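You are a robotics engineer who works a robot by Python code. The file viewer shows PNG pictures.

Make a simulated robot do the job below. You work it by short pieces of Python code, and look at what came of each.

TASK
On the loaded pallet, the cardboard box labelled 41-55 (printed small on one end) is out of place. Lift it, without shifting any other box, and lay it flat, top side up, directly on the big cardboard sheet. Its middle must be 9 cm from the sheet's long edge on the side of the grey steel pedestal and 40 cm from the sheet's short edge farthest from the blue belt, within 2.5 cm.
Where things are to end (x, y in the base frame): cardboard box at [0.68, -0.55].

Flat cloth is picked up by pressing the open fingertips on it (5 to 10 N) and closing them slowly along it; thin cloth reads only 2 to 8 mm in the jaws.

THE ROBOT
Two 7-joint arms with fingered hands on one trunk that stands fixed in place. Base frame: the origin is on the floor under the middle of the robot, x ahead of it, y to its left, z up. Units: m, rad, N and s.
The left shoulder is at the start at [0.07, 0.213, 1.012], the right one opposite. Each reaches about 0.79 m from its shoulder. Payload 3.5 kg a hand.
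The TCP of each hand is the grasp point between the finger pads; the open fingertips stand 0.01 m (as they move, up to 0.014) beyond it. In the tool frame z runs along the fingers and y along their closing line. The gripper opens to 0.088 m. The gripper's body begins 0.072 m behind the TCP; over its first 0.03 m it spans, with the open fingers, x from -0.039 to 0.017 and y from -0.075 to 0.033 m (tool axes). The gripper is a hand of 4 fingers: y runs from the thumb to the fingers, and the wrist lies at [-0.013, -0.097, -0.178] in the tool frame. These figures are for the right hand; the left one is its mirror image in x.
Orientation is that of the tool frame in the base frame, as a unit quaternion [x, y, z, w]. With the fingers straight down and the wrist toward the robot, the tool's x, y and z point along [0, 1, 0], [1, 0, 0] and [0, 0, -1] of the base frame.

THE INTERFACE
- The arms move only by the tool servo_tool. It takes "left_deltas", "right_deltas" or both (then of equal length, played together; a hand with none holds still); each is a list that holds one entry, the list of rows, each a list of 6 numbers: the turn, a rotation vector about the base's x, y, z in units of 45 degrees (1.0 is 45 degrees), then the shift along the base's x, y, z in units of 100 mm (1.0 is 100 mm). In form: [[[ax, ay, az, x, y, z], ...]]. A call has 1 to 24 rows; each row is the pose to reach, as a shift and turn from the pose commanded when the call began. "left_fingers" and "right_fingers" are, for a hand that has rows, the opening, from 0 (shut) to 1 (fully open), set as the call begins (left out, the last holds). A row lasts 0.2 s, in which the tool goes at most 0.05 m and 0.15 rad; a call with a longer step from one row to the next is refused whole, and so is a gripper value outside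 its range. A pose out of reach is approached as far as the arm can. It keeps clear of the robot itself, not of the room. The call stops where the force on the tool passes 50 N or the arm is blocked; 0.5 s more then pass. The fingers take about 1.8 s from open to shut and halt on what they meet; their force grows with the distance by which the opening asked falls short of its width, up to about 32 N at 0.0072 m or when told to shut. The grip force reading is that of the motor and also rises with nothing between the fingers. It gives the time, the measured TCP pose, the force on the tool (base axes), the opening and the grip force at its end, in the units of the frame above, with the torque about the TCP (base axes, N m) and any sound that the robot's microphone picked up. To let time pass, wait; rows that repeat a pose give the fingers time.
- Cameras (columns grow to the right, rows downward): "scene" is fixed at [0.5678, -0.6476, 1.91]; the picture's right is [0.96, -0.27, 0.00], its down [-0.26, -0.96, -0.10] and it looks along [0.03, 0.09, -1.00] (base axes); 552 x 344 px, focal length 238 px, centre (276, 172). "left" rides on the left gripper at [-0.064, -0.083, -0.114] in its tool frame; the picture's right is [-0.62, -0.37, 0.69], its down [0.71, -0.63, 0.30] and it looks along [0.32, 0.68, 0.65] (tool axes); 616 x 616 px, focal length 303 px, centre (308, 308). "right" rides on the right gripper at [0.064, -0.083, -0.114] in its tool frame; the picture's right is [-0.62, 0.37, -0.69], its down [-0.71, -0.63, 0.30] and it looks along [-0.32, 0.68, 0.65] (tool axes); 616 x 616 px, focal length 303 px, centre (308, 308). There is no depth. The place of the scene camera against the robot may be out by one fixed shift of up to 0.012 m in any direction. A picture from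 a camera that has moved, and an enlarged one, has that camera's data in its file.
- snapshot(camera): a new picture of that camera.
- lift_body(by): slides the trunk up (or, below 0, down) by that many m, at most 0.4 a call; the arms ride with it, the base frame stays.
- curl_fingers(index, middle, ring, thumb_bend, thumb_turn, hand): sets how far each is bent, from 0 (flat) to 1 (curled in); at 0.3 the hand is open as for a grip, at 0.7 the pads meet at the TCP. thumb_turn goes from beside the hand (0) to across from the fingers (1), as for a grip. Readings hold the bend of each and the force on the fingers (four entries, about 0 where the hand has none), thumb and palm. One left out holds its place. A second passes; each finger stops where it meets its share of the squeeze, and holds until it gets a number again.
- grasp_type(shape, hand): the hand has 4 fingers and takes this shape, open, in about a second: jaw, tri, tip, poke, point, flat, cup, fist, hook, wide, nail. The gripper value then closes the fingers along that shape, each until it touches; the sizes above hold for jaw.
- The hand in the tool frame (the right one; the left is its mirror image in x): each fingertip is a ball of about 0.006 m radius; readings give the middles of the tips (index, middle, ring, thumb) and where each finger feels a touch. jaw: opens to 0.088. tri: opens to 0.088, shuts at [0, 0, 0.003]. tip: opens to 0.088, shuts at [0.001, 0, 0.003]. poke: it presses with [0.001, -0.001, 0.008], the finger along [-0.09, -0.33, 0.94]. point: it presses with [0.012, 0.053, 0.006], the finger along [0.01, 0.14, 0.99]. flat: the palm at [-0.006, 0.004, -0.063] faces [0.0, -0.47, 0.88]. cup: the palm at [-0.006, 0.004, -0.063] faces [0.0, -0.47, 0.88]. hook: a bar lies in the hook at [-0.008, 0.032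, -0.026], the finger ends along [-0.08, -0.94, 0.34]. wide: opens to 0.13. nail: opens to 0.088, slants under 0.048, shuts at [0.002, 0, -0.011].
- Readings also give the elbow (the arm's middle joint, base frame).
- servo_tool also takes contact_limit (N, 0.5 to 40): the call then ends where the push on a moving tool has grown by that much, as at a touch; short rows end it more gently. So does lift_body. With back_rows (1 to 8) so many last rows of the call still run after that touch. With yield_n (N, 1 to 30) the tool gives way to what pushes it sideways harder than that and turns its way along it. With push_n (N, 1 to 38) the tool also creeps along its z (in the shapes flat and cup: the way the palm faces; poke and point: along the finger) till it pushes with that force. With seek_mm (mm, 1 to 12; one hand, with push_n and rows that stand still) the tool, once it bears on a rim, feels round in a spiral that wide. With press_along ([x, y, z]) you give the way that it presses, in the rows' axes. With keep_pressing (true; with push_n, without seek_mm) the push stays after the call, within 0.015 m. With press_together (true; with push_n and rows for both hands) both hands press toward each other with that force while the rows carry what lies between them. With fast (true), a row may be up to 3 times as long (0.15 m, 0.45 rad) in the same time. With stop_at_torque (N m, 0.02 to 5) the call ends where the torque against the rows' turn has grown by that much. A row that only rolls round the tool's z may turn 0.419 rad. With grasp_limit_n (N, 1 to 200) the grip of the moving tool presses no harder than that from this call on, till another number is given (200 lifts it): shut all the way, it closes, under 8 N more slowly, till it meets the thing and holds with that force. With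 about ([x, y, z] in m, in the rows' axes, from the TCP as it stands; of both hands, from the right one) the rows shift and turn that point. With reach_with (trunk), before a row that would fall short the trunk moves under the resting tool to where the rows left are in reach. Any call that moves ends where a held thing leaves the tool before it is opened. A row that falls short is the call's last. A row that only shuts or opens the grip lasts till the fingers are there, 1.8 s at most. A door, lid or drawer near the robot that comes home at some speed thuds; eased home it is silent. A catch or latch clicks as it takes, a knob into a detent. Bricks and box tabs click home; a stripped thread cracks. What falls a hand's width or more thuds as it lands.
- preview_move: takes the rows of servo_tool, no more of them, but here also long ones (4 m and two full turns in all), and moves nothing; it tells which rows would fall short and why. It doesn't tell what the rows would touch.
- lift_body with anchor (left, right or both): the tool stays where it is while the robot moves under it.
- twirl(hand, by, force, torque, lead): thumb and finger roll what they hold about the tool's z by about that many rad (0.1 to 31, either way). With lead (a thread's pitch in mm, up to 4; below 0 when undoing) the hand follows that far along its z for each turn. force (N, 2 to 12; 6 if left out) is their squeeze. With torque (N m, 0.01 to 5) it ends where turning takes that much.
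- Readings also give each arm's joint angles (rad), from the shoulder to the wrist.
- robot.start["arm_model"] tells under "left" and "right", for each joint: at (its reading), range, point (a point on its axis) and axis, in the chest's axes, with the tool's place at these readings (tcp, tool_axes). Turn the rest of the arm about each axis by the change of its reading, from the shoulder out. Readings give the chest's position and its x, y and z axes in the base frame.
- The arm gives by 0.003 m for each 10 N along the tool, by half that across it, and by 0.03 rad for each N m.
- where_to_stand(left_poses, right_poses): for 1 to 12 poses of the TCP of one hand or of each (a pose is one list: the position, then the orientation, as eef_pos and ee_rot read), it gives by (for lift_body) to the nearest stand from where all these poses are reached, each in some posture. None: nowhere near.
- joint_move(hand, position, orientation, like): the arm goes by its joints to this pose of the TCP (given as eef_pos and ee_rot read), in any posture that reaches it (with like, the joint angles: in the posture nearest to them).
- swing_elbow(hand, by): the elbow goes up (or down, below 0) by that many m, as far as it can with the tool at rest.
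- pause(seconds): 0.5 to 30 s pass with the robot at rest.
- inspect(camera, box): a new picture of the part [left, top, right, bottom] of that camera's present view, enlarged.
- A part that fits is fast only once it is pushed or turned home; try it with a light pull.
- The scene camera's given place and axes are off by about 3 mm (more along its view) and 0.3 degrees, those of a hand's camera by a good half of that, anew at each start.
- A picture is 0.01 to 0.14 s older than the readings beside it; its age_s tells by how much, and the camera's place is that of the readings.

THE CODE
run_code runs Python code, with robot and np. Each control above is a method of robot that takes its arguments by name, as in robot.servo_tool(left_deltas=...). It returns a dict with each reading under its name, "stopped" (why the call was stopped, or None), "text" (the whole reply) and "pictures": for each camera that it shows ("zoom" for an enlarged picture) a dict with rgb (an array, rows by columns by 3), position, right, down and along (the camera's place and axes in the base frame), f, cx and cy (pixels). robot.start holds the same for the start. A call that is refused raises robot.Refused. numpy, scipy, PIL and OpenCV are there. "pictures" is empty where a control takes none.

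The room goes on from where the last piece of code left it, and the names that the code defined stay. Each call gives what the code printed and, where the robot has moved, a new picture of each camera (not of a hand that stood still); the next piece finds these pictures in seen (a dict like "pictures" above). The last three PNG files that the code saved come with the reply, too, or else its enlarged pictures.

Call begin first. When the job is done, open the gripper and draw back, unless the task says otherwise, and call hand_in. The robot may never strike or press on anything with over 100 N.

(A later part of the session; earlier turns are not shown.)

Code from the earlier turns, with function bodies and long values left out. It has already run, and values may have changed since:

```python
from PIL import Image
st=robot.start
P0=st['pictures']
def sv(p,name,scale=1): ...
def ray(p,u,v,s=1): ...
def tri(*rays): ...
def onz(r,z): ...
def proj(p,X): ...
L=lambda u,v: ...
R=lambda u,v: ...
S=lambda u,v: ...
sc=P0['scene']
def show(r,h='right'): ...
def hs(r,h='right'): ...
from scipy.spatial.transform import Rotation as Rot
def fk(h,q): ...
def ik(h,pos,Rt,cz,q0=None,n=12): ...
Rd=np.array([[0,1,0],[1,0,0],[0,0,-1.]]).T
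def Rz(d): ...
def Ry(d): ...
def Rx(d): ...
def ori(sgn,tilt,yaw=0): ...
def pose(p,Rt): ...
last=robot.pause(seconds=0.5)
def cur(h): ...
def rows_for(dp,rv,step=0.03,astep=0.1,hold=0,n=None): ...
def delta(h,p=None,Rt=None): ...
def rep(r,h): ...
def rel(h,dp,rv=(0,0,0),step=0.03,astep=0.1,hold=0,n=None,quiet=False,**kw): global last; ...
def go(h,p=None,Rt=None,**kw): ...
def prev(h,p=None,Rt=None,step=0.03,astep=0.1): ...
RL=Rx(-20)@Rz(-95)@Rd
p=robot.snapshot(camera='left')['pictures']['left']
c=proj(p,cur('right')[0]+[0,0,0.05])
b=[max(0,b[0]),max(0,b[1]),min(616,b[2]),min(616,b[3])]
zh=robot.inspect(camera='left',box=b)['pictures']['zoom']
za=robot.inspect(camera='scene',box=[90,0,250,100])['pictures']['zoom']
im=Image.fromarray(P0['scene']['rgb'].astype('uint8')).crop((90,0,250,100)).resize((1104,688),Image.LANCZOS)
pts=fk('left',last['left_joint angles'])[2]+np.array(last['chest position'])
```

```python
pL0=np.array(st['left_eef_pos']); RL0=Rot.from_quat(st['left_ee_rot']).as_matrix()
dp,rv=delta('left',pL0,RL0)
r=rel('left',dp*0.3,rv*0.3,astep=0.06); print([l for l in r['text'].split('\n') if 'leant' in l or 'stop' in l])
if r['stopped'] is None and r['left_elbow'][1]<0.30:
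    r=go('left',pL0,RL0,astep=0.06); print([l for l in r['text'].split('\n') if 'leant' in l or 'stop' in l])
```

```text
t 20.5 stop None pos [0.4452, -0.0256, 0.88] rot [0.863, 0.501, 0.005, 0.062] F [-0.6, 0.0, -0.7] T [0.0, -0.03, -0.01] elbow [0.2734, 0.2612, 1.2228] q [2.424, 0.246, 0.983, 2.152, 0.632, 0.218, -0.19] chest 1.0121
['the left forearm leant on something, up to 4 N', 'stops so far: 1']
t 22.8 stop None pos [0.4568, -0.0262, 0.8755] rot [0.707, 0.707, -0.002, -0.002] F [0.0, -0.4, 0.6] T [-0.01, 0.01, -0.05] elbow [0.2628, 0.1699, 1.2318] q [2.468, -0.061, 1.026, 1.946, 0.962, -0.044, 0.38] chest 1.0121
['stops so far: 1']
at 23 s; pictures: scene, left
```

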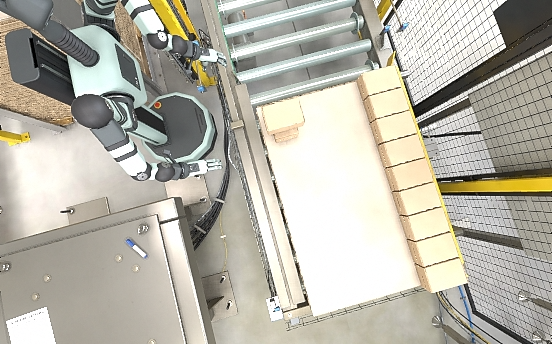

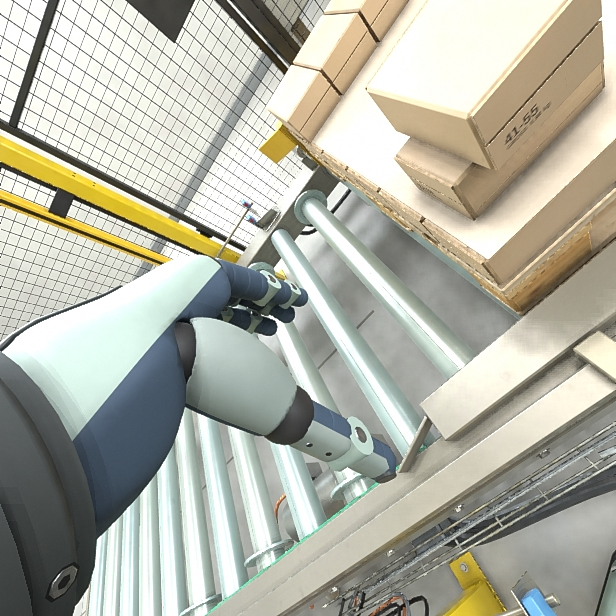

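```python
print('post foot',[onz(ray(za,u,v,2),0.0) for u,v in ((790,590),(838,580),(830,545))])
print('blue sensor',tri(ray(za,765,605,2),ray(P0['left'],535,603)))
print('rail block',tri(ray(za,1035,580,2),ray(P0['left'],590,345)))
zp=robot.inspect(camera='scene',box=[40,140,300,344])['pictures']['zoom']; sv(zp,'zp.png',2)
for z in (0.6,0.7,0.8,0.9,1.0): print(z,onz(ray(sc,181,197),z),onz(ray(sc,214,343),z),onz(ray(sc,0,245),z))
```

```text
post foot [array([0.2327, 0.3879, 0.    ]), array([0.2921, 0.3847, 0.    ]), array([0.2933, 0.4305, 0.    ])]
blue sensor (array([0.3168, 0.0579, 0.597 ]), array([0.0027, 0.0027]))
rail block (array([ 0.4804, -0.0966,  0.772 ]), array([0.0655, 0.0655]))
0.6 [ 0.0626 -0.5205  0.6   ] [ 0.0559 -1.2986  0.6   ] [-0.9348 -0.5127  0.6   ]
0.7 [ 0.1012 -0.5302  0.7   ] [ 0.095  -1.2489  0.7   ] [-0.8201 -0.523   0.7   ]
0.8 [ 0.1397 -0.5399  0.8   ] [ 0.1341 -1.1992  0.8   ] [-0.7054 -0.5333  0.8   ]
0.9 [ 0.1783 -0.5496  0.9   ] [ 0.1732 -1.1495  0.9   ] [-0.5907 -0.5436  0.9   ]
1.0 [ 0.2169 -0.5593  1.    ] [ 0.2122 -1.0998  1.    ] [-0.476  -0.5539  1.    ]
at 23 s; pictures: zp.png
```

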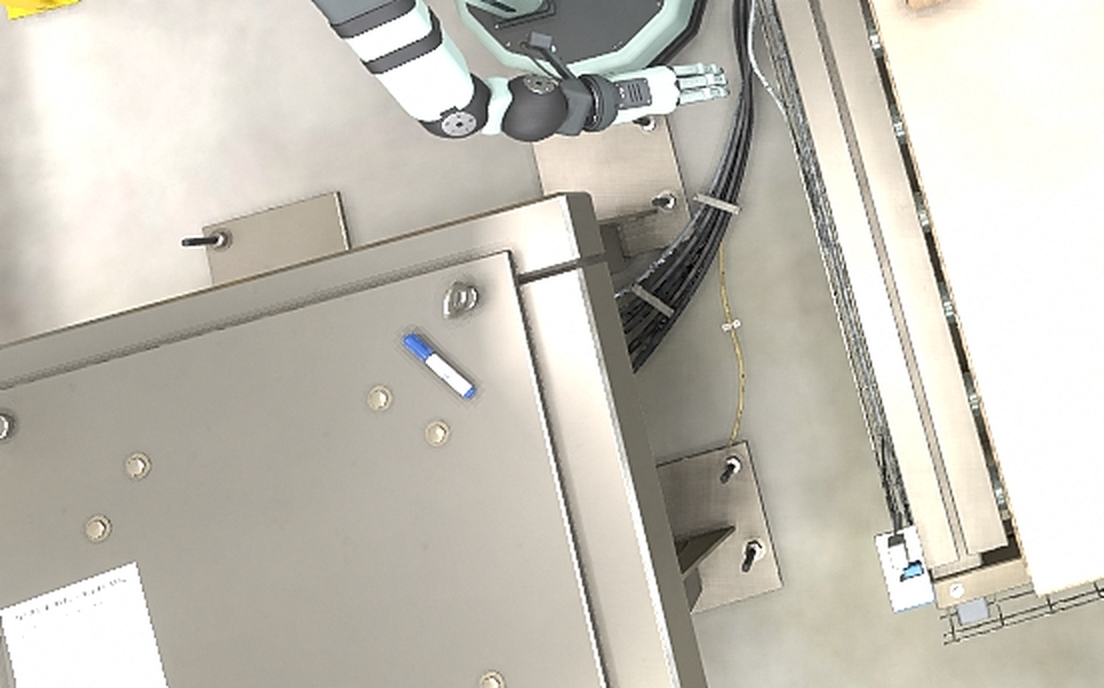

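```python
last=robot.pause(seconds=0.5)
for tilt,p in ((75,[0.62,-0.40,0.93]),):
    prev('right',p,ori(-1,tilt),step=0.03,astep=0.1)
    for e,q,el in ik('right',np.array(p),ori(-1,tilt),1.012,last['right_joint angles'],n=4): print(round(e,4),q.round(2),el.round(3))
for tilt in (30,35,40):
  for nm,p in (('pick',[0.71,-0.277,0.735]),('place',[0.685,-0.55,0.655])):
    for cz in (0.91,0.86,0.81):
        o=ik('right',np.array(p),ori(-1,tilt),cz,last['right_joint angles'],n=2)[0]
        print(tilt,nm,cz,round(o[0],4),o[1].round(2),o[2].round(3))
```

```text
every row is in reach
right fingertips at the last pose, as now bent (base frame): [[0.61, -0.47, 0.939], [0.607, -0.471, 0.925], [0.601, -0.471, 0.912], [0.608, -0.33, 0.935]]
0.0 [2.33 0.45 0.28 1.84 0.97 0.86 1.78] [ 0.283 -0.334  1.179]
0.0001 [1.2  1.13 2.   1.88 0.6  1.37 0.27] [ 0.213 -0.469  0.97 ]
0.0001 [ 0.84  1.04  2.21  1.88 -0.54  1.37 -0.84] [ 0.207 -0.456  0.913]
0.0758 [ 0.76  0.21 -2.55  1.93  1.45  1.61 -0.51] [ 0.284 -0.291  0.823]
30 pick 0.91 0.0 [ 1.89 -0.12  0.16  0.77  0.94 -0.44  1.17] [ 0.355 -0.174  0.977]
30 pick 0.86 0.0 [ 1.99 -0.14  0.11  0.78  0.94 -0.54  1.14] [ 0.347 -0.17   0.953]
30 pick 0.81 0.0 [ 2.06 -0.17  0.02  0.75  0.9  -0.68  1.11] [ 0.34  -0.163  0.921]
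30 place 0.91 0.0 [ 1.65  0.33 -0.28  0.57  0.27 -0.42  1.29] [ 0.347 -0.317  0.906]
30 place 0.86 0.0 [ 1.8   0.35 -0.18  0.65  0.38 -0.42  1.12] [ 0.344 -0.319  0.896]
30 place 0.81 0.0 [ 1.91  0.34 -0.17  0.68  0.43 -0.47  1.04] [ 0.339 -0.318  0.875]
35 pick 0.91 0.0 [ 1.93 -0.06  0.3   0.89  0.99 -0.23  1.21] [ 0.354 -0.188  0.989]
35 pick 0.86 0.0 [ 2.03 -0.08  0.25  0.9   0.98 -0.33  1.18] [ 0.344 -0.183  0.967]
35 pick 0.81 0.0 [ 2.11 -0.11  0.19  0.87  0.97 -0.46  1.14] [ 0.335 -0.176  0.937]
35 place 0.91 0.0 [ 1.7   0.4  -0.    0.67  0.43 -0.2   1.09] [ 0.342 -0.33   0.919]
35 place 0.86 0.0 [ 1.85  0.43  0.07  0.75  0.52 -0.2   0.96] [ 0.335 -0.336  0.906]
35 place 0.81 0.0 [ 1.96  0.43  0.05  0.78  0.56 -0.26  0.91] [ 0.329 -0.334  0.887]
40 pick 0.91 0.0 [ 1.95 -0.01  0.38  0.99  1.   -0.06  1.28] [ 0.353 -0.2    0.996]
40 pick 0.86 0.0 [ 2.06 -0.03  0.34  1.01  1.   -0.16  1.25] [ 0.342 -0.195  0.975]
40 pick 0.81 0.0 [ 2.15 -0.05  0.29  0.99  1.   -0.27  1.21] [ 0.331 -0.189  0.948]
40 place 0.91 0.0 [1.73 0.51 0.26 0.75 0.51 0.02 0.92] [ 0.332 -0.351  0.924]
40 place 0.86 0.0 [1.87 0.53 0.26 0.83 0.57 0.   0.86] [ 0.324 -0.356  0.911]
40 place 0.81 0.0 [ 2.    0.51  0.2   0.88  0.6  -0.06  0.85] [ 0.317 -0.353  0.893]
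at 23 s; pictures: scene
```

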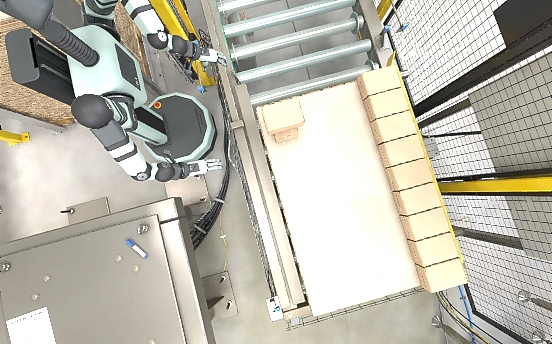

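```python
def warn(r): 
    w=[l for l in r['text'].split('\n') if 'leant' in l or 'stopped' in l or 'short' in l or 'sound' in l or 'heard' in l]
    if w: print('!!',w)
    return bool(r['stopped']) or any('leant' in l for l in w)
pT=np.array([0.62,-0.40,0.93]); RT=ori(-1,75)
for f in (1/3,1/2,1):
    dp,rv=delta('right',pT,RT)
    r=rel('right',dp*f,rv*f,step=0.02,astep=0.07)
    if warn(r): break
p0,R0=cur('right')
c=proj(sc,p0+R0@[0,0,-0.06]); print(c)
zh=robot.inspect(camera='scene',box=[int(c[0]-46),int(c[1]-29),int(c[0]+46),int(c[1]+29)])['pictures']['zoom']; sv(zh,'zh.png',2.4)
hs(last)
```

```text
t 25.6 stop None pos [0.4112, -0.4376, 0.9005] rot [0.823, 0.517, 0.237, -0.002] F [0.9, 1.0, -0.5] T [0.04, -0.03, -0.01] elbow [0.2133, -0.3092, 1.25] q [2.642, 0.241, -1.189, 2.253, -1.133, 0.237, -0.309] chest 1.0123
t 28.2 stop None pos [0.5148, -0.4205, 0.9131] rot [0.854, 0.271, 0.445, 0.002] F [-0.3, -0.1, -0.6] T [-0.01, -0.02, -0.01] elbow [0.26, -0.2578, 1.2314] q [2.487, 0.082, -0.82, 2.22, -0.759, 0.84, 0.62] chest 1.0122
t 30.6 stop None pos [0.6209, -0.398, 0.9322] rot [0.794, 0.001, 0.607, -0.002] F [0.1, -0.7, -0.8] T [0.02, 0.02, 0.02] elbow [0.3025, -0.2032, 1.1963] q [2.334, -0.054, -0.199, 1.894, 0.641, 0.663, 2.169] chest 1.0125
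[258.86910178 136.72294351]
open 0.1289 bend [0.13, 0.15, 0.12, 0.0, 1.0] tips [[0.0048, 0.0708, -0.0124], [-0.009, 0.0707, -0.011], [-0.023, 0.0705, -0.0142], [0.0013, -0.0698, -0.0135]] ff [0.1, 0.0, 0.0, 0.0, 0.0, 0.1] gf 0.1
at 31 s; pictures: scene, right, zh.png
```

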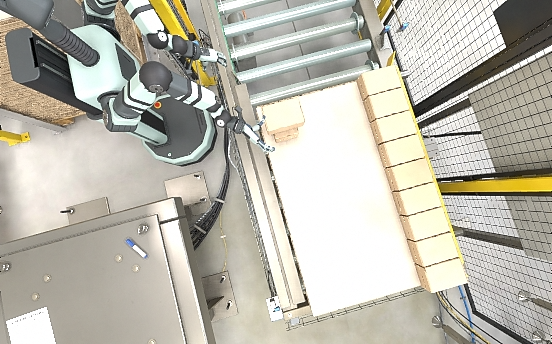

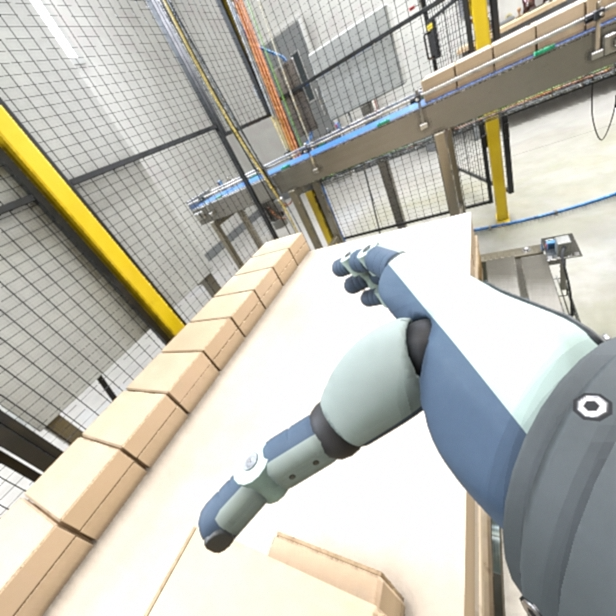

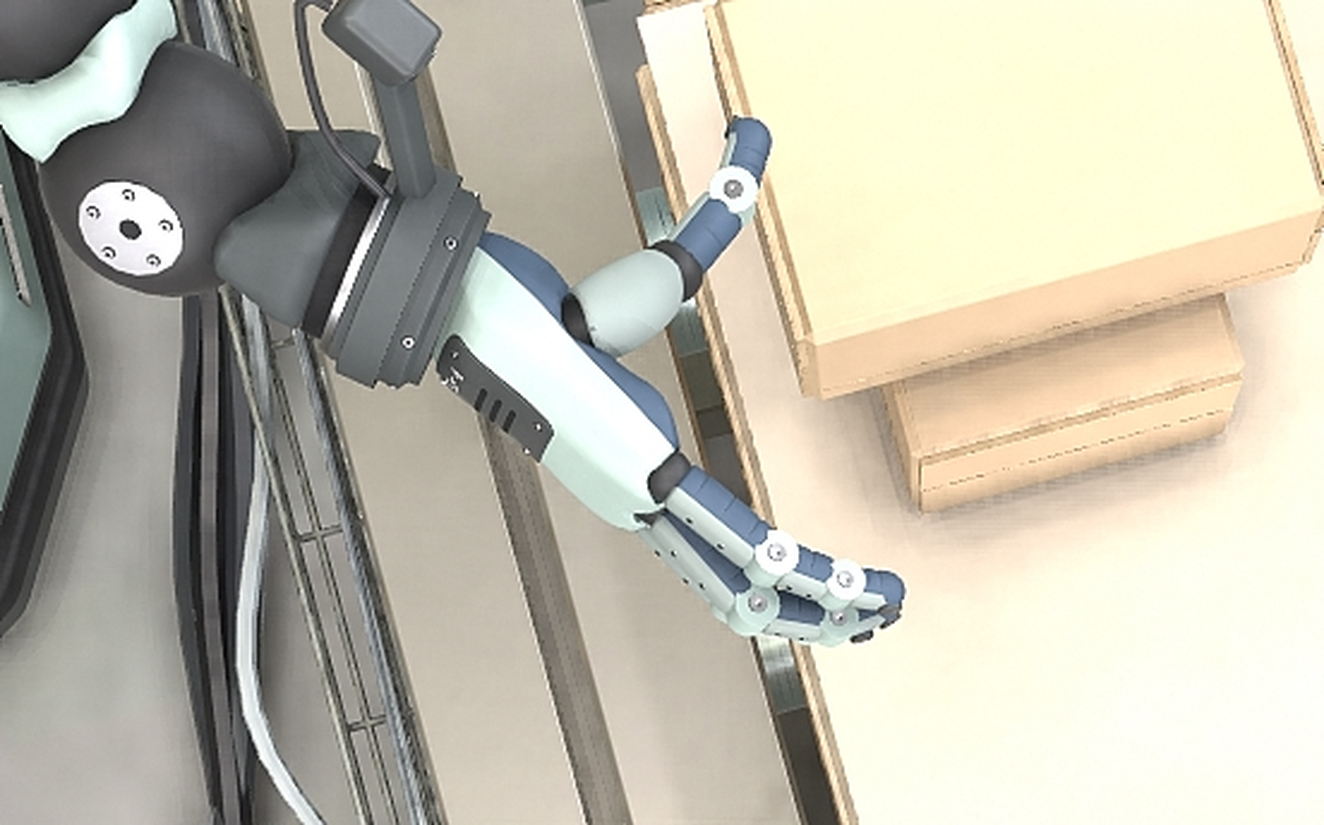

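```python
import cv2
def prof(label):
    global last
    last=robot.pause(seconds=0.8); hs(last)
    p0,R0=cur('right'); c=proj(sc,p0+R0@[0,0,-0.04])
    z=robot.inspect(camera='scene',box=[int(c[0]-46),int(c[1]-29),int(c[0]+46),int(c[1]+29)])['pictures']['zoom']
    # rectify onto tool plane x=0.005 ; 3 px/mm ; columns = y (-0.1..0.1), rows = z (-0.1..0.02)
    yy,zz=np.meshgrid(np.arange(-0.1,0.1,1/3000),np.arange(-0.1,0.02,1/3000))
    X=p0+np.stack([np.full_like(yy,0.005),yy,zz],-1)@R0.T+SOFF
    d=X-z['position']; w=d@z['along']
    u=z['cx']+z['f']*(d@z['right'])/w; v=z['cy']+z['f']*(d@z['down'])/w
    im=cv2.remap(z['rgb'].astype('uint8'),(u-.5).astype('float32'),(v-.5).astype('float32'),cv2.INTER_CUBIC)
    for k in range(0,600,60): cv2.line(im,(k,0),(k,359),(255,120,120),1)
    for k in range(0,360,60): cv2.line(im,(0,k),(599,k),(255,120,120),1)
    for t in (last['right_fingertips'][0],last['right_fingertips'][3]):
        cv2.circle(im,(int((t[1]+.1)*3000),int((t[2]+.1)*3000)),18,(0,160,0),1)
    cv2.putText(im,label,(5,20),0,0.7,(0,0,255),2)
    return im
SOFF=np.array([0,0.008,0.0])
ims=[prof('wide 1.0')]
robot.servo_tool(right_deltas=[[[0]*6]*3],right_fingers=0.915); ims.append(prof('wide .915'))
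robot.servo_tool(right_deltas=[[[0]*6]*3],right_fingers=0.63); ims.append(prof('wide .63'))
robot.curl_fingers(index=0.15,middle=0.15,ring=0.15,thumb_bend=0.45,thumb_turn=1.0,hand='right'); ims.append(prof('curl .15/.45'))
robot.curl_fingers(index=0.45,middle=0.45,ring=0.45,thumb_bend=0.1,thumb_turn=1.0,hand='right'); ims.append(prof('curl .45/.1'))
robot.curl_fingers(index=0.05,middle=0.05,ring=0.05,thumb_bend=0.2,thumb_turn=1.0,hand='right'); ims.append(prof('curl .05/.2'))
Image.fromarray(np.vstack([np.hstack(ims[i:i+2]) for i in (0,2,4)])).save('prof.png')
```

```text
open 0.1289 bend [0.13, 0.15, 0.12, 0.0, 1.0] tips [[0.0048, 0.0708, -0.0124], [-0.009, 0.0707, -0.011], [-0.023, 0.0705, -0.0142], [0.0013, -0.0698, -0.0135]] ff [0.1, 0.0, 0.1, 0.0, 0.1, 0.0] gf 0.0
open 0.1192 bend [0.19, 0.2, 0.17, 0.0, 1.0] tips [[0.0047, 0.0646, -0.0077], [-0.0082, 0.065, -0.006], [-0.0229, 0.0656, -0.0099], [0.0, -0.0656, -0.0083]] ff [0.1, 0.0, 0.0, 0.0, 0.1, 0.0] gf 0.1
open 0.0789 bend [0.32, 0.33, 0.33, 0.36, 0.98] tips [[0.0046, 0.0473, 0.0022], [-0.008, 0.0468, 0.0027], [-0.0225, 0.0471, 0.0], [0.0002, -0.0468, 0.0021]] ff [0.0, 0.0, 0.0, 0.0, 0.0, 0.0] gf 0.2
open 0.0868 bend [0.15, 0.15, 0.15, 0.34, 1.0] tips [[0.0074, 0.0664, -0.0067], [-0.0101, 0.0713, -0.0017], [-0.0253, 0.0669, -0.0084], [-0.0001, -0.0344, 0.0028]] ff [0.0, 0.0, 0.0, 0.0, 0.0, 0.1] gf 0.1
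open 0.0802 bend [0.45, 0.45, 0.45, 0.13, 0.95] tips [[0.0047, 0.0332, 0.0032], [-0.009, 0.0327, 0.0038], [-0.0232, 0.034, 0.0008], [0.0012, -0.0619, -0.0044]] ff [0.0, 0.0, 0.0, 0.1, 0.0, 0.0] gf 0.0
open 0.1195 bend [0.04, 0.05, 0.04, 0.23, 1.0] tips [[0.0095, 0.0772, -0.0159], [-0.0096, 0.0837, -0.0113], [-0.0259, 0.078, -0.0146], [0.0, -0.0573, -0.0014]] ff [0.0, 0.0, 0.0, 0.0, 0.0, 0.0] gf 0.0
at 42 s; pictures: scene, right, prof.png
```

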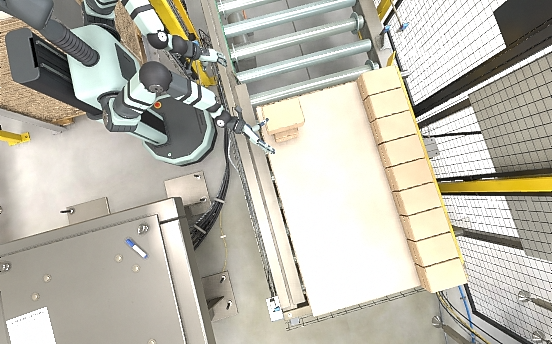

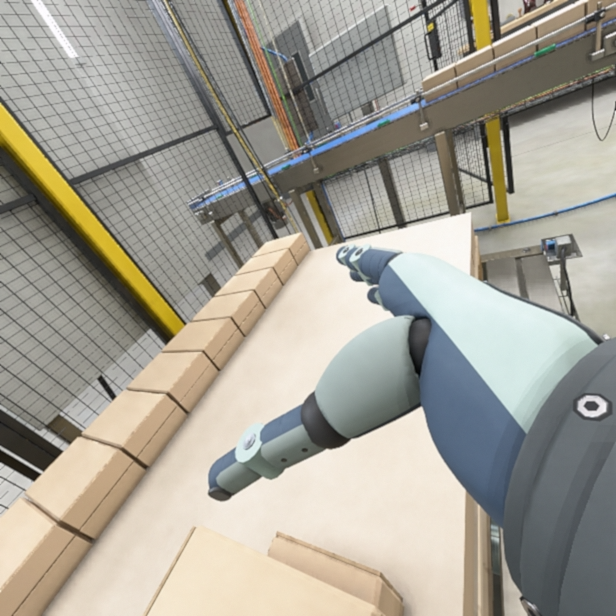

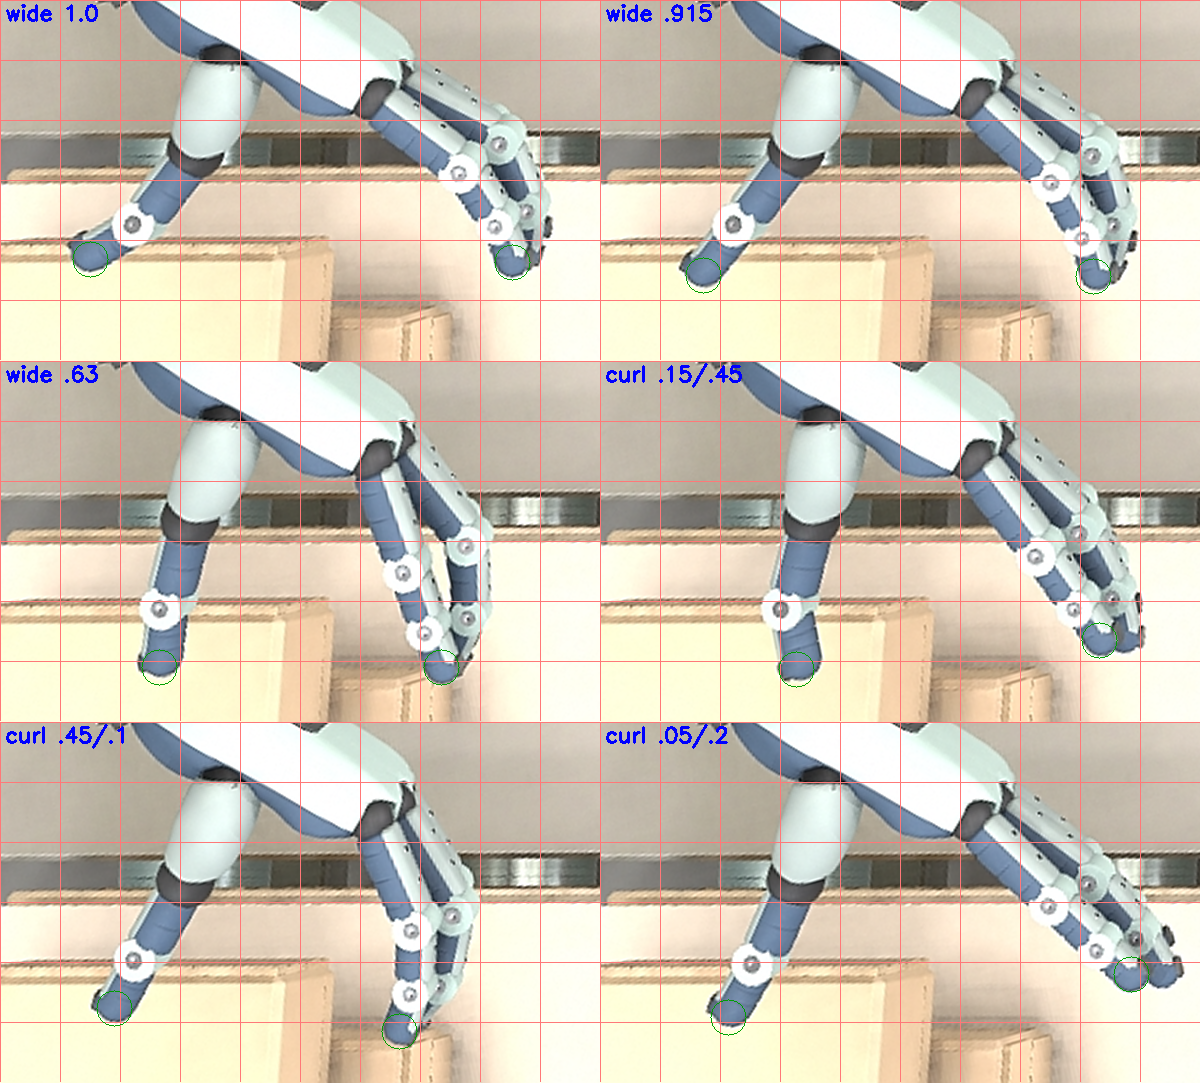

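```python
last=robot.grasp_type(shape='wide',hand='right')
RS=np.array([[0,-1,0],[0,0,-1],[1,0,0.]]).T
print(np.linalg.det(RS))
PK=np.array([0.631,-0.285,0.718]); PL=np.array([0.58,-0.56,0.636]); PRE=np.array([0.56,-0.285,0.718])
print(robot.where_to_stand(right_poses=[pose(p,RS) for p in (PK,PL,PRE,PK+[0,0,0.05])])['text'])
for nm,p in (('pre',PRE),('pick',PK),('place',PL)):
    for cz in (1.012,0.93):
        for e,q,el in ik('right',p,RS,cz,last['right_joint angles'],n=6):
            if e<0.002: print(nm,cz,round(e,4),q.round(2),el.round(3))
prev('right',[0.56,-0.36,0.86],RS)
```

```text
1.0
by: -0.2
pre 1.012 0.0 [1.32 1.11 1.22 1.96 0.11 0.81 1.81] [ 0.218 -0.466  0.965]
pre 1.012 0.0 [1.32 1.11 1.22 1.96 0.11 0.81 1.81] [ 0.218 -0.466  0.965]
pre 1.012 0.0 [1.32 1.11 1.22 1.96 0.11 0.81 1.81] [ 0.218 -0.466  0.965]
pre 1.012 0.0001 [ 1.86 -0.3  -0.54  1.95 -0.47  0.96 -2.98] [ 0.351 -0.141  1.071]
pre 1.012 0.0001 [1.66 1.   0.77 1.96 0.03 0.81 1.99] [ 0.247 -0.45   1.008]
pre 1.012 0.0016 [ 0.19 -0.38 -2.55  1.96  0.37  1.13 -0.34] [ 0.146 -0.119  0.742]
pre 0.93 0.0 [1.56 1.17 1.3  2.1  0.57 0.79 2.11] [ 0.21  -0.474  0.923]
pre 0.93 0.0 [1.56 1.17 1.3  2.1  0.57 0.79 2.11] [ 0.21  -0.474  0.923]
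pre 0.93 0.0 [ 0.35 -0.23 -2.51  2.07  1.05  1.38  0.39] [ 0.191 -0.162  0.665]
pre 0.93 0.0001 [1.83 1.11 0.96 2.11 0.48 0.77 2.19] [ 0.22  -0.467  0.955]
pick 1.012 0.0 [1.31 0.95 1.33 1.68 0.24 0.67 1.87] [ 0.255 -0.437  0.956]
pick 1.012 0.0 [1.31 0.95 1.33 1.68 0.24 0.67 1.87] [ 0.255 -0.437  0.956]
pick 1.012 0.0 [1.31 0.95 1.33 1.68 0.24 0.67 1.87] [ 0.255 -0.437  0.956]
pick 1.012 0.0 [1.6  0.85 0.9  1.68 0.16 0.64 2.09] [ 0.281 -0.421  1.002]
pick 1.012 0.0 [ 1.84 -0.23 -0.49  1.67 -0.35  0.73 -2.9 ] [ 0.356 -0.16   1.066]
pick 1.012 0.0009 [ 0.42 -0.38 -2.55  1.68  0.01  1.06 -0.69] [ 0.206 -0.119  0.767]
pick 0.93 0.0 [1.52 1.01 1.37 1.8  0.56 0.66 2.05] [ 0.25  -0.448  0.917]
pick 0.93 0.0 [1.45 1.02 1.47 1.8  0.58 0.67 2.02] [ 0.248 -0.449  0.907]
pick 0.93 0.0 [ 2.08 -0.25 -0.52  1.81 -0.46  0.62 -2.98] [ 0.334 -0.153  1.05 ]
pick 0.93 0.0001 [1.81 0.93 0.96 1.81 0.44 0.61 2.21] [ 0.263 -0.435  0.962]
place 1.012 0.0 [ 1.02  1.12  1.26  0.96 -0.19 -0.16  1.74] [ 0.194 -0.468  0.925]
place 1.012 0.0 [ 1.02  1.12  1.26  0.96 -0.19 -0.16  1.74] [ 0.194 -0.468  0.925]
place 1.012 0.0 [ 1.02  1.12  1.26  0.96 -0.19 -0.16  1.74] [ 0.194 -0.468  0.925]
place 1.012 0.0001 [ 0.72  0.22 -1.7   0.91  0.48  1.05 -1.01] [ 0.258 -0.307  0.804]
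place 1.012 0.0001 [ 1.03  0.21 -1.38  0.94 -0.33  1.1  -2.05] [ 0.309 -0.303  0.863]
place 1.012 0.0001 [ 1.18  1.08  0.89  0.94 -0.34 -0.12  1.94] [ 0.21  -0.463  0.936]
place 0.93 0.0 [ 1.39  1.31  1.1   1.25  0.01 -0.09  1.69] [ 0.165 -0.492  0.9  ]
place 0.93 0.0 [ 1.39  1.31  1.1   1.25  0.01 -0.09  1.69] [ 0.165 -0.492  0.9  ]
place 0.93 0.0 [ 1.76  1.19  0.47  1.24 -0.23 -0.07  1.93] [ 0.192 -0.483  0.928]
place 0.93 0.0 [ 0.72  0.23 -1.84  1.14  0.8   1.2  -0.54] [ 0.26  -0.308  0.724]
place 0.93 0.0 [ 1.65  1.25  0.68  1.25 -0.13 -0.09  1.83] [ 0.18  -0.488  0.918]
every row is in reach
right fingertips at the last pose, as now bent (base frame): [[0.548, -0.366, 0.792], [0.549, -0.352, 0.793], [0.546, -0.338, 0.791], [0.547, -0.361, 0.931]]
at 43 s; pictures: scene, right
```

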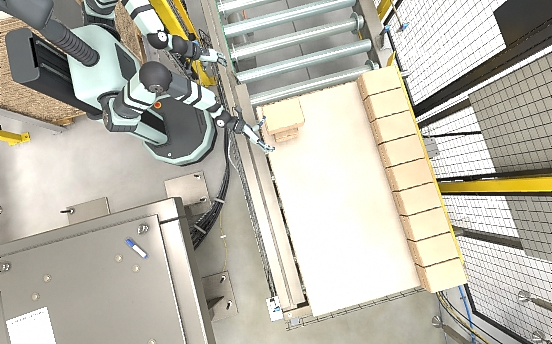

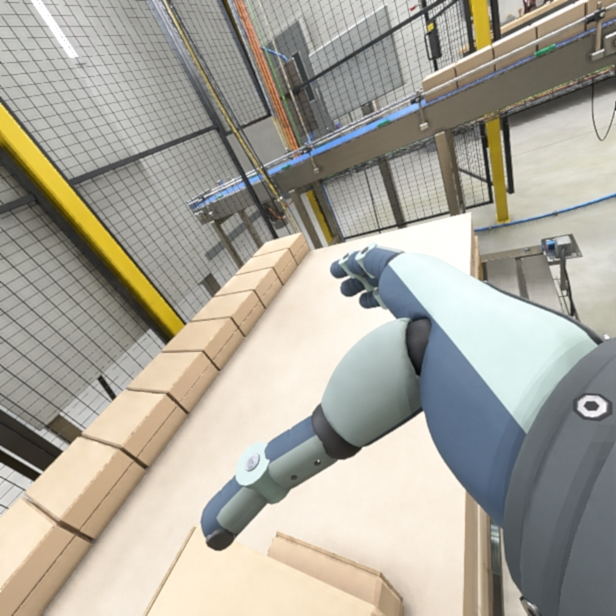

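```python
print('pedestal foot',onz(ray(zp,622,226,2),0.02),onz(ray(zp,628,257,2),0.02),onz(ray(zp,680,545,2),0.15))
pT=np.array([0.56,-0.36,0.88])
for f in (1/3,1/2,1):
    dp,rv=delta('right',pT,RS)
    r=rel('right',dp*f,rv*f,step=0.02,astep=0.06)
    if warn(r) or r['right_elbow'][2]<0.95: break
```

```text
pedestal foot [-0.1047 -0.5609  0.02  ] [-0.1078 -0.6342  0.02  ] [-0.0948 -1.2439  0.15  ]
t 45.6 stop None pos [0.5986, -0.3859, 0.9159] rot [0.745, -0.182, 0.615, -0.184] F [0.5, 0.1, 0.6] T [0.03, -0.01, 0.01] elbow [0.2691, -0.2543, 1.2254] q [2.492, 0.119, -0.12, 1.997, 0.436, 0.56, 2.306] chest 1.0115
t 47.9 stop None pos [0.5797, -0.3744, 0.8972] rot [0.645, -0.355, 0.575, -0.357] F [0.9, 1.2, -0.7] T [0.01, 0.0, -0.01] elbow [0.2364, -0.3232, 1.2304] q [2.602, 0.368, -0.112, 2.063, 0.194, 0.475, 2.391] chest 1.0119
t 50.0 stop None pos [0.56, -0.3584, 0.8801] rot [0.499, -0.5, 0.504, -0.496] F [0.6, 0.5, 0.0] T [-0.02, -0.03, -0.01] elbow [0.1983, -0.3946, 1.2071] q [2.677, 0.648, -0.133, 2.126, -0.017, 0.422, 2.471] chest 1.0119
at 50 s; pictures: scene, right
```

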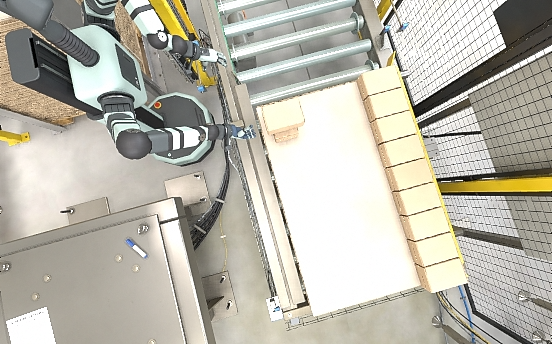

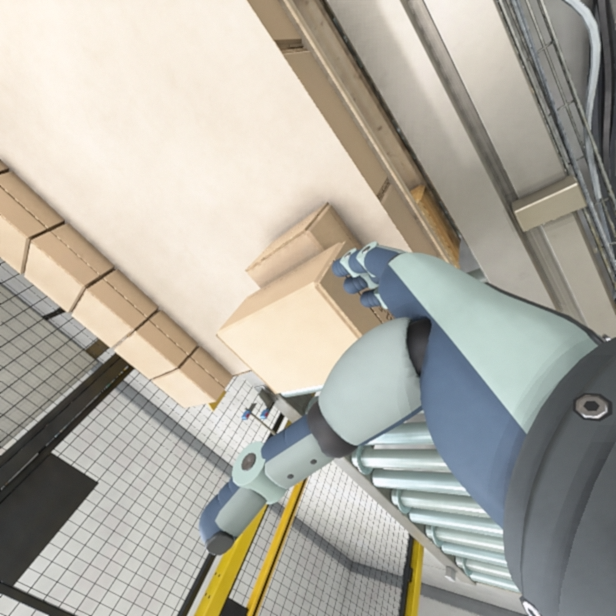

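```python
pA=seen['right']
r=go('right',[0.555,-0.34,0.76],RS,step=0.015); warn(r)
pB=robot.snapshot(camera='right')['pictures']['right']; sv(pB,'pB.png',1.6)
r=go('right',[0.555,-0.281,0.718],RS,step=0.012,contact_limit=6); warn(r)
pC=robot.snapshot(camera='right')['pictures']['right']; sv(pC,'pC.png',1.6)
```

```text
t 52.2 stop None pos [0.5561, -0.342, 0.7599] rot [-0.5, 0.498, -0.501, 0.501] F [0.0, 0.2, 0.3] T [0.0, 0.02, -0.03] elbow [0.269, -0.4057, 1.1202] q [2.196, 0.712, -0.005, 2.025, -0.262, 0.672, 2.286] chest 1.0118
t 55.6 stop None pos [0.5521, -0.2785, 0.7179] rot [-0.501, 0.502, -0.498, 0.499] F [-0.5, -0.2, -0.5] T [0.01, 0.02, -0.04] elbow [0.3065, -0.3735, 1.0855] q [1.977, 0.595, 0.185, 2.011, -0.173, 0.853, 2.398] chest 1.0118
at 56 s; pictures: scene, right, pB.png, pC.png
```

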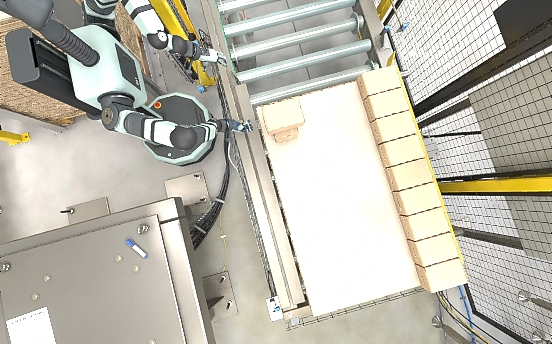

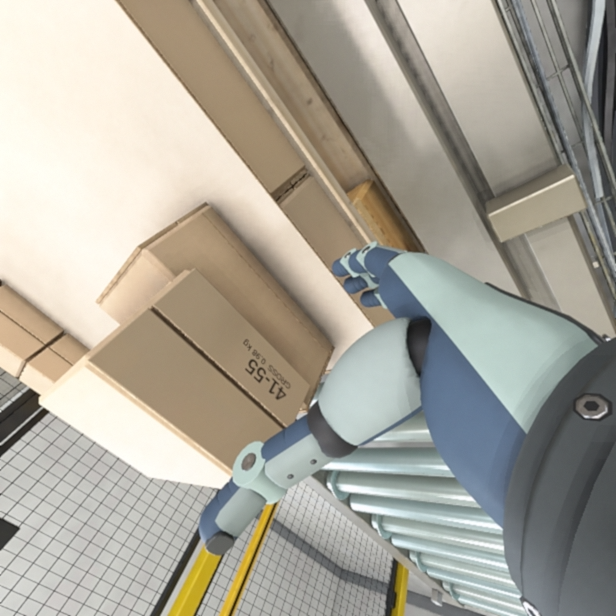

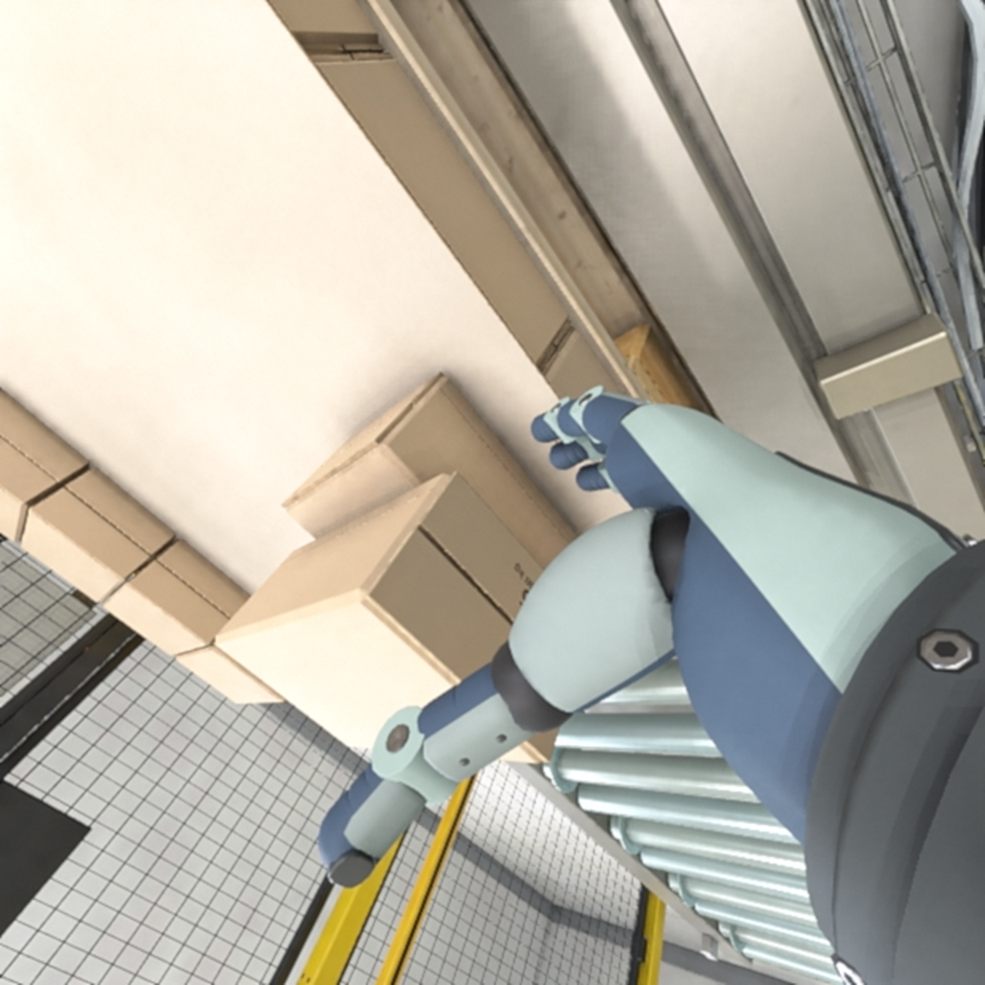

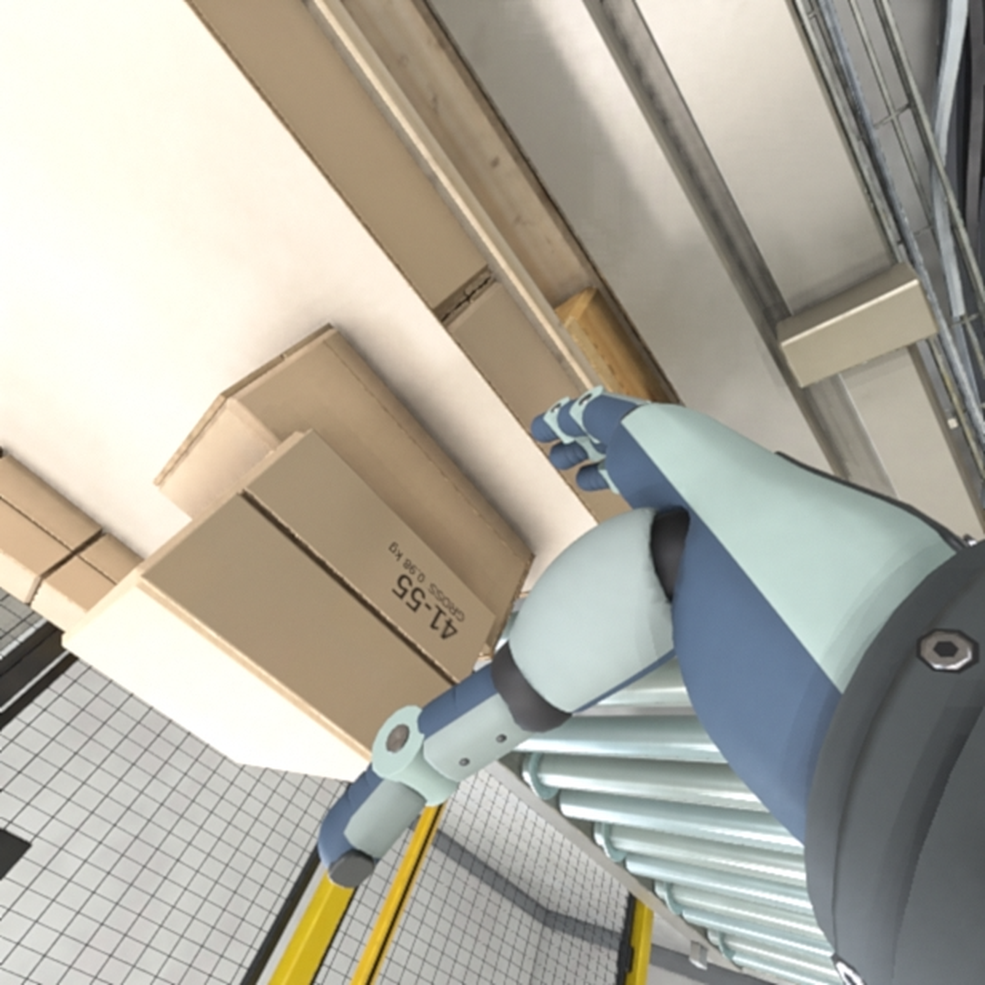

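```python
B=lambda u,v:ray(pB,u,v,1.6); C=lambda u,v:ray(pC,u,v,1.6)
print('bot near-right',tri(B(456,473),C(312,430),R(507,692),L(958,222)))
print('top near-right',tri(B(364,594),C(143,575),R(652,543)))
print('bot near-left',tri(C(495,616),L(548,645),R(224,360)))
print('top far-right',tri(B(214,643),C(62,641),R(872,412)))
print('top far-left',tri(C(238,764),L(45,335),R(668,99)))
print('lower bot near-right',tri(B(443,372),C(329,323),R(500,852),L(958,332)))
print('lower top near-right',tri(B(379,440),C(222,395),R(612,745)))
print('lower bot near-left',tri(C(534,555),L(460,838),R(124,422)))
print('lower top far-right',tri(B(282,504),C(154,482),R(753,637)))
print('rail block',tri(B(819,381),C(780,345),ray(pA,514,209)))
print('sheet edge',[onz(f(u,v),0.595) for f,u,v in ((B,268,2),(B,535,368),(C,187,2),(C,432,312),(C,595,522))])
print('layer seam top',tri(B(538,366),C(435,313),R(335,837)))
```

```text
bot near-right (array([ 0.6153, -0.3425,  0.6744]), array([0.001 , 0.0019, 0.0026, 0.0002]))
top near-right (array([ 0.6232, -0.3426,  0.7527]), array([0.0009, 0.0014, 0.0018]))
bot near-left (array([ 0.6156, -0.2185,  0.6737]), array([0.002 , 0.0016, 0.0023]))
top far-right (array([ 0.809 , -0.3441,  0.7554]), array([0.0017, 0.002 , 0.0023]))
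top far-left (array([ 0.8091, -0.2181,  0.7565]), array([0.0014, 0.0004, 0.0017]))
lower bot near-right (array([ 0.6493, -0.3778,  0.5901]), array([0.0018, 0.0025, 0.0036, 0.001 ]))
lower top near-right (array([ 0.6445, -0.3774,  0.6732]), array([0.0021, 0.0013, 0.0033]))
lower bot near-left (array([ 0.6503, -0.1841,  0.5889]), array([0.0028, 0.0007, 0.0032]))
lower top far-right (array([ 0.776 , -0.3788,  0.6686]), array([0.0021, 0.0022, 0.004 ]))
rail block (array([ 0.486 , -0.19  ,  0.4414]), array([0.0005, 0.002 , 0.002 ]))
sheet edge [array([ 0.5872, -0.555 ,  0.595 ]), array([ 0.5888, -0.3504,  0.595 ]), array([ 0.5852, -0.4922,  0.595 ]), array([ 0.5852, -0.3482,  0.595 ]), array([ 0.5868, -0.2023,  0.595 ])]
layer seam top (array([ 0.5885, -0.3438,  0.5906]), array([0.0057, 0.0034, 0.0089]))
at 56 s; pictures: none, as the robot has not moved
```

```python
r=go('right',[0.59,-0.284,0.716],RS,step=0.008,contact_limit=3); warn(r)
if not r['stopped']:
    r=go('right',[0.628,-0.284,0.716],RS,step=0.004,contact_limit=3,hold=1); warn(r); hs(r)
pD=robot.inspect(camera='right',box=[150,200,450,560])['pictures']['zoom']; sv(pD,'pD.png',1.5)
pE=robot.inspect(camera='left',box=[436,20,616,200])['pictures']['zoom']; sv(pE,'pE.png',1.5)
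```

```text
t 57.6 stop None pos [0.5899, -0.2854, 0.7167] rot [-0.5, 0.5, -0.499, 0.501] F [-0.1, -0.5, -1.3] T [-0.01, 0.0, 0.0] elbow [0.316, -0.3644, 1.0763] q [1.944, 0.56, 0.229, 1.861, -0.113, 0.749, 2.466] chest 1.0124
t 60.1 stop None pos [0.6312, -0.284, 0.7159] rot [-0.5, 0.499, -0.499, 0.502] F [-0.9, -0.6, 0.5] T [0.02, 0.0, 0.02] elbow [0.3252, -0.3522, 1.0691] q [1.897, 0.52, 0.293, 1.698, -0.042, 0.642, 2.525] chest 1.0124
open 0.1294 bend [0.13, 0.16, 0.12, 0.0, 1.0] tips [[0.0053, 0.07, -0.0121], [-0.009, 0.0695, -0.0109], [-0.0229, 0.071, -0.0144], [0.0005, -0.071, -0.0134]] ff [0.1, 0.0, 0.0, 0.0, 0.1, 0.0] gf 0.1
at 60 s; pictures: scene, right, pD.png, pE.png
```

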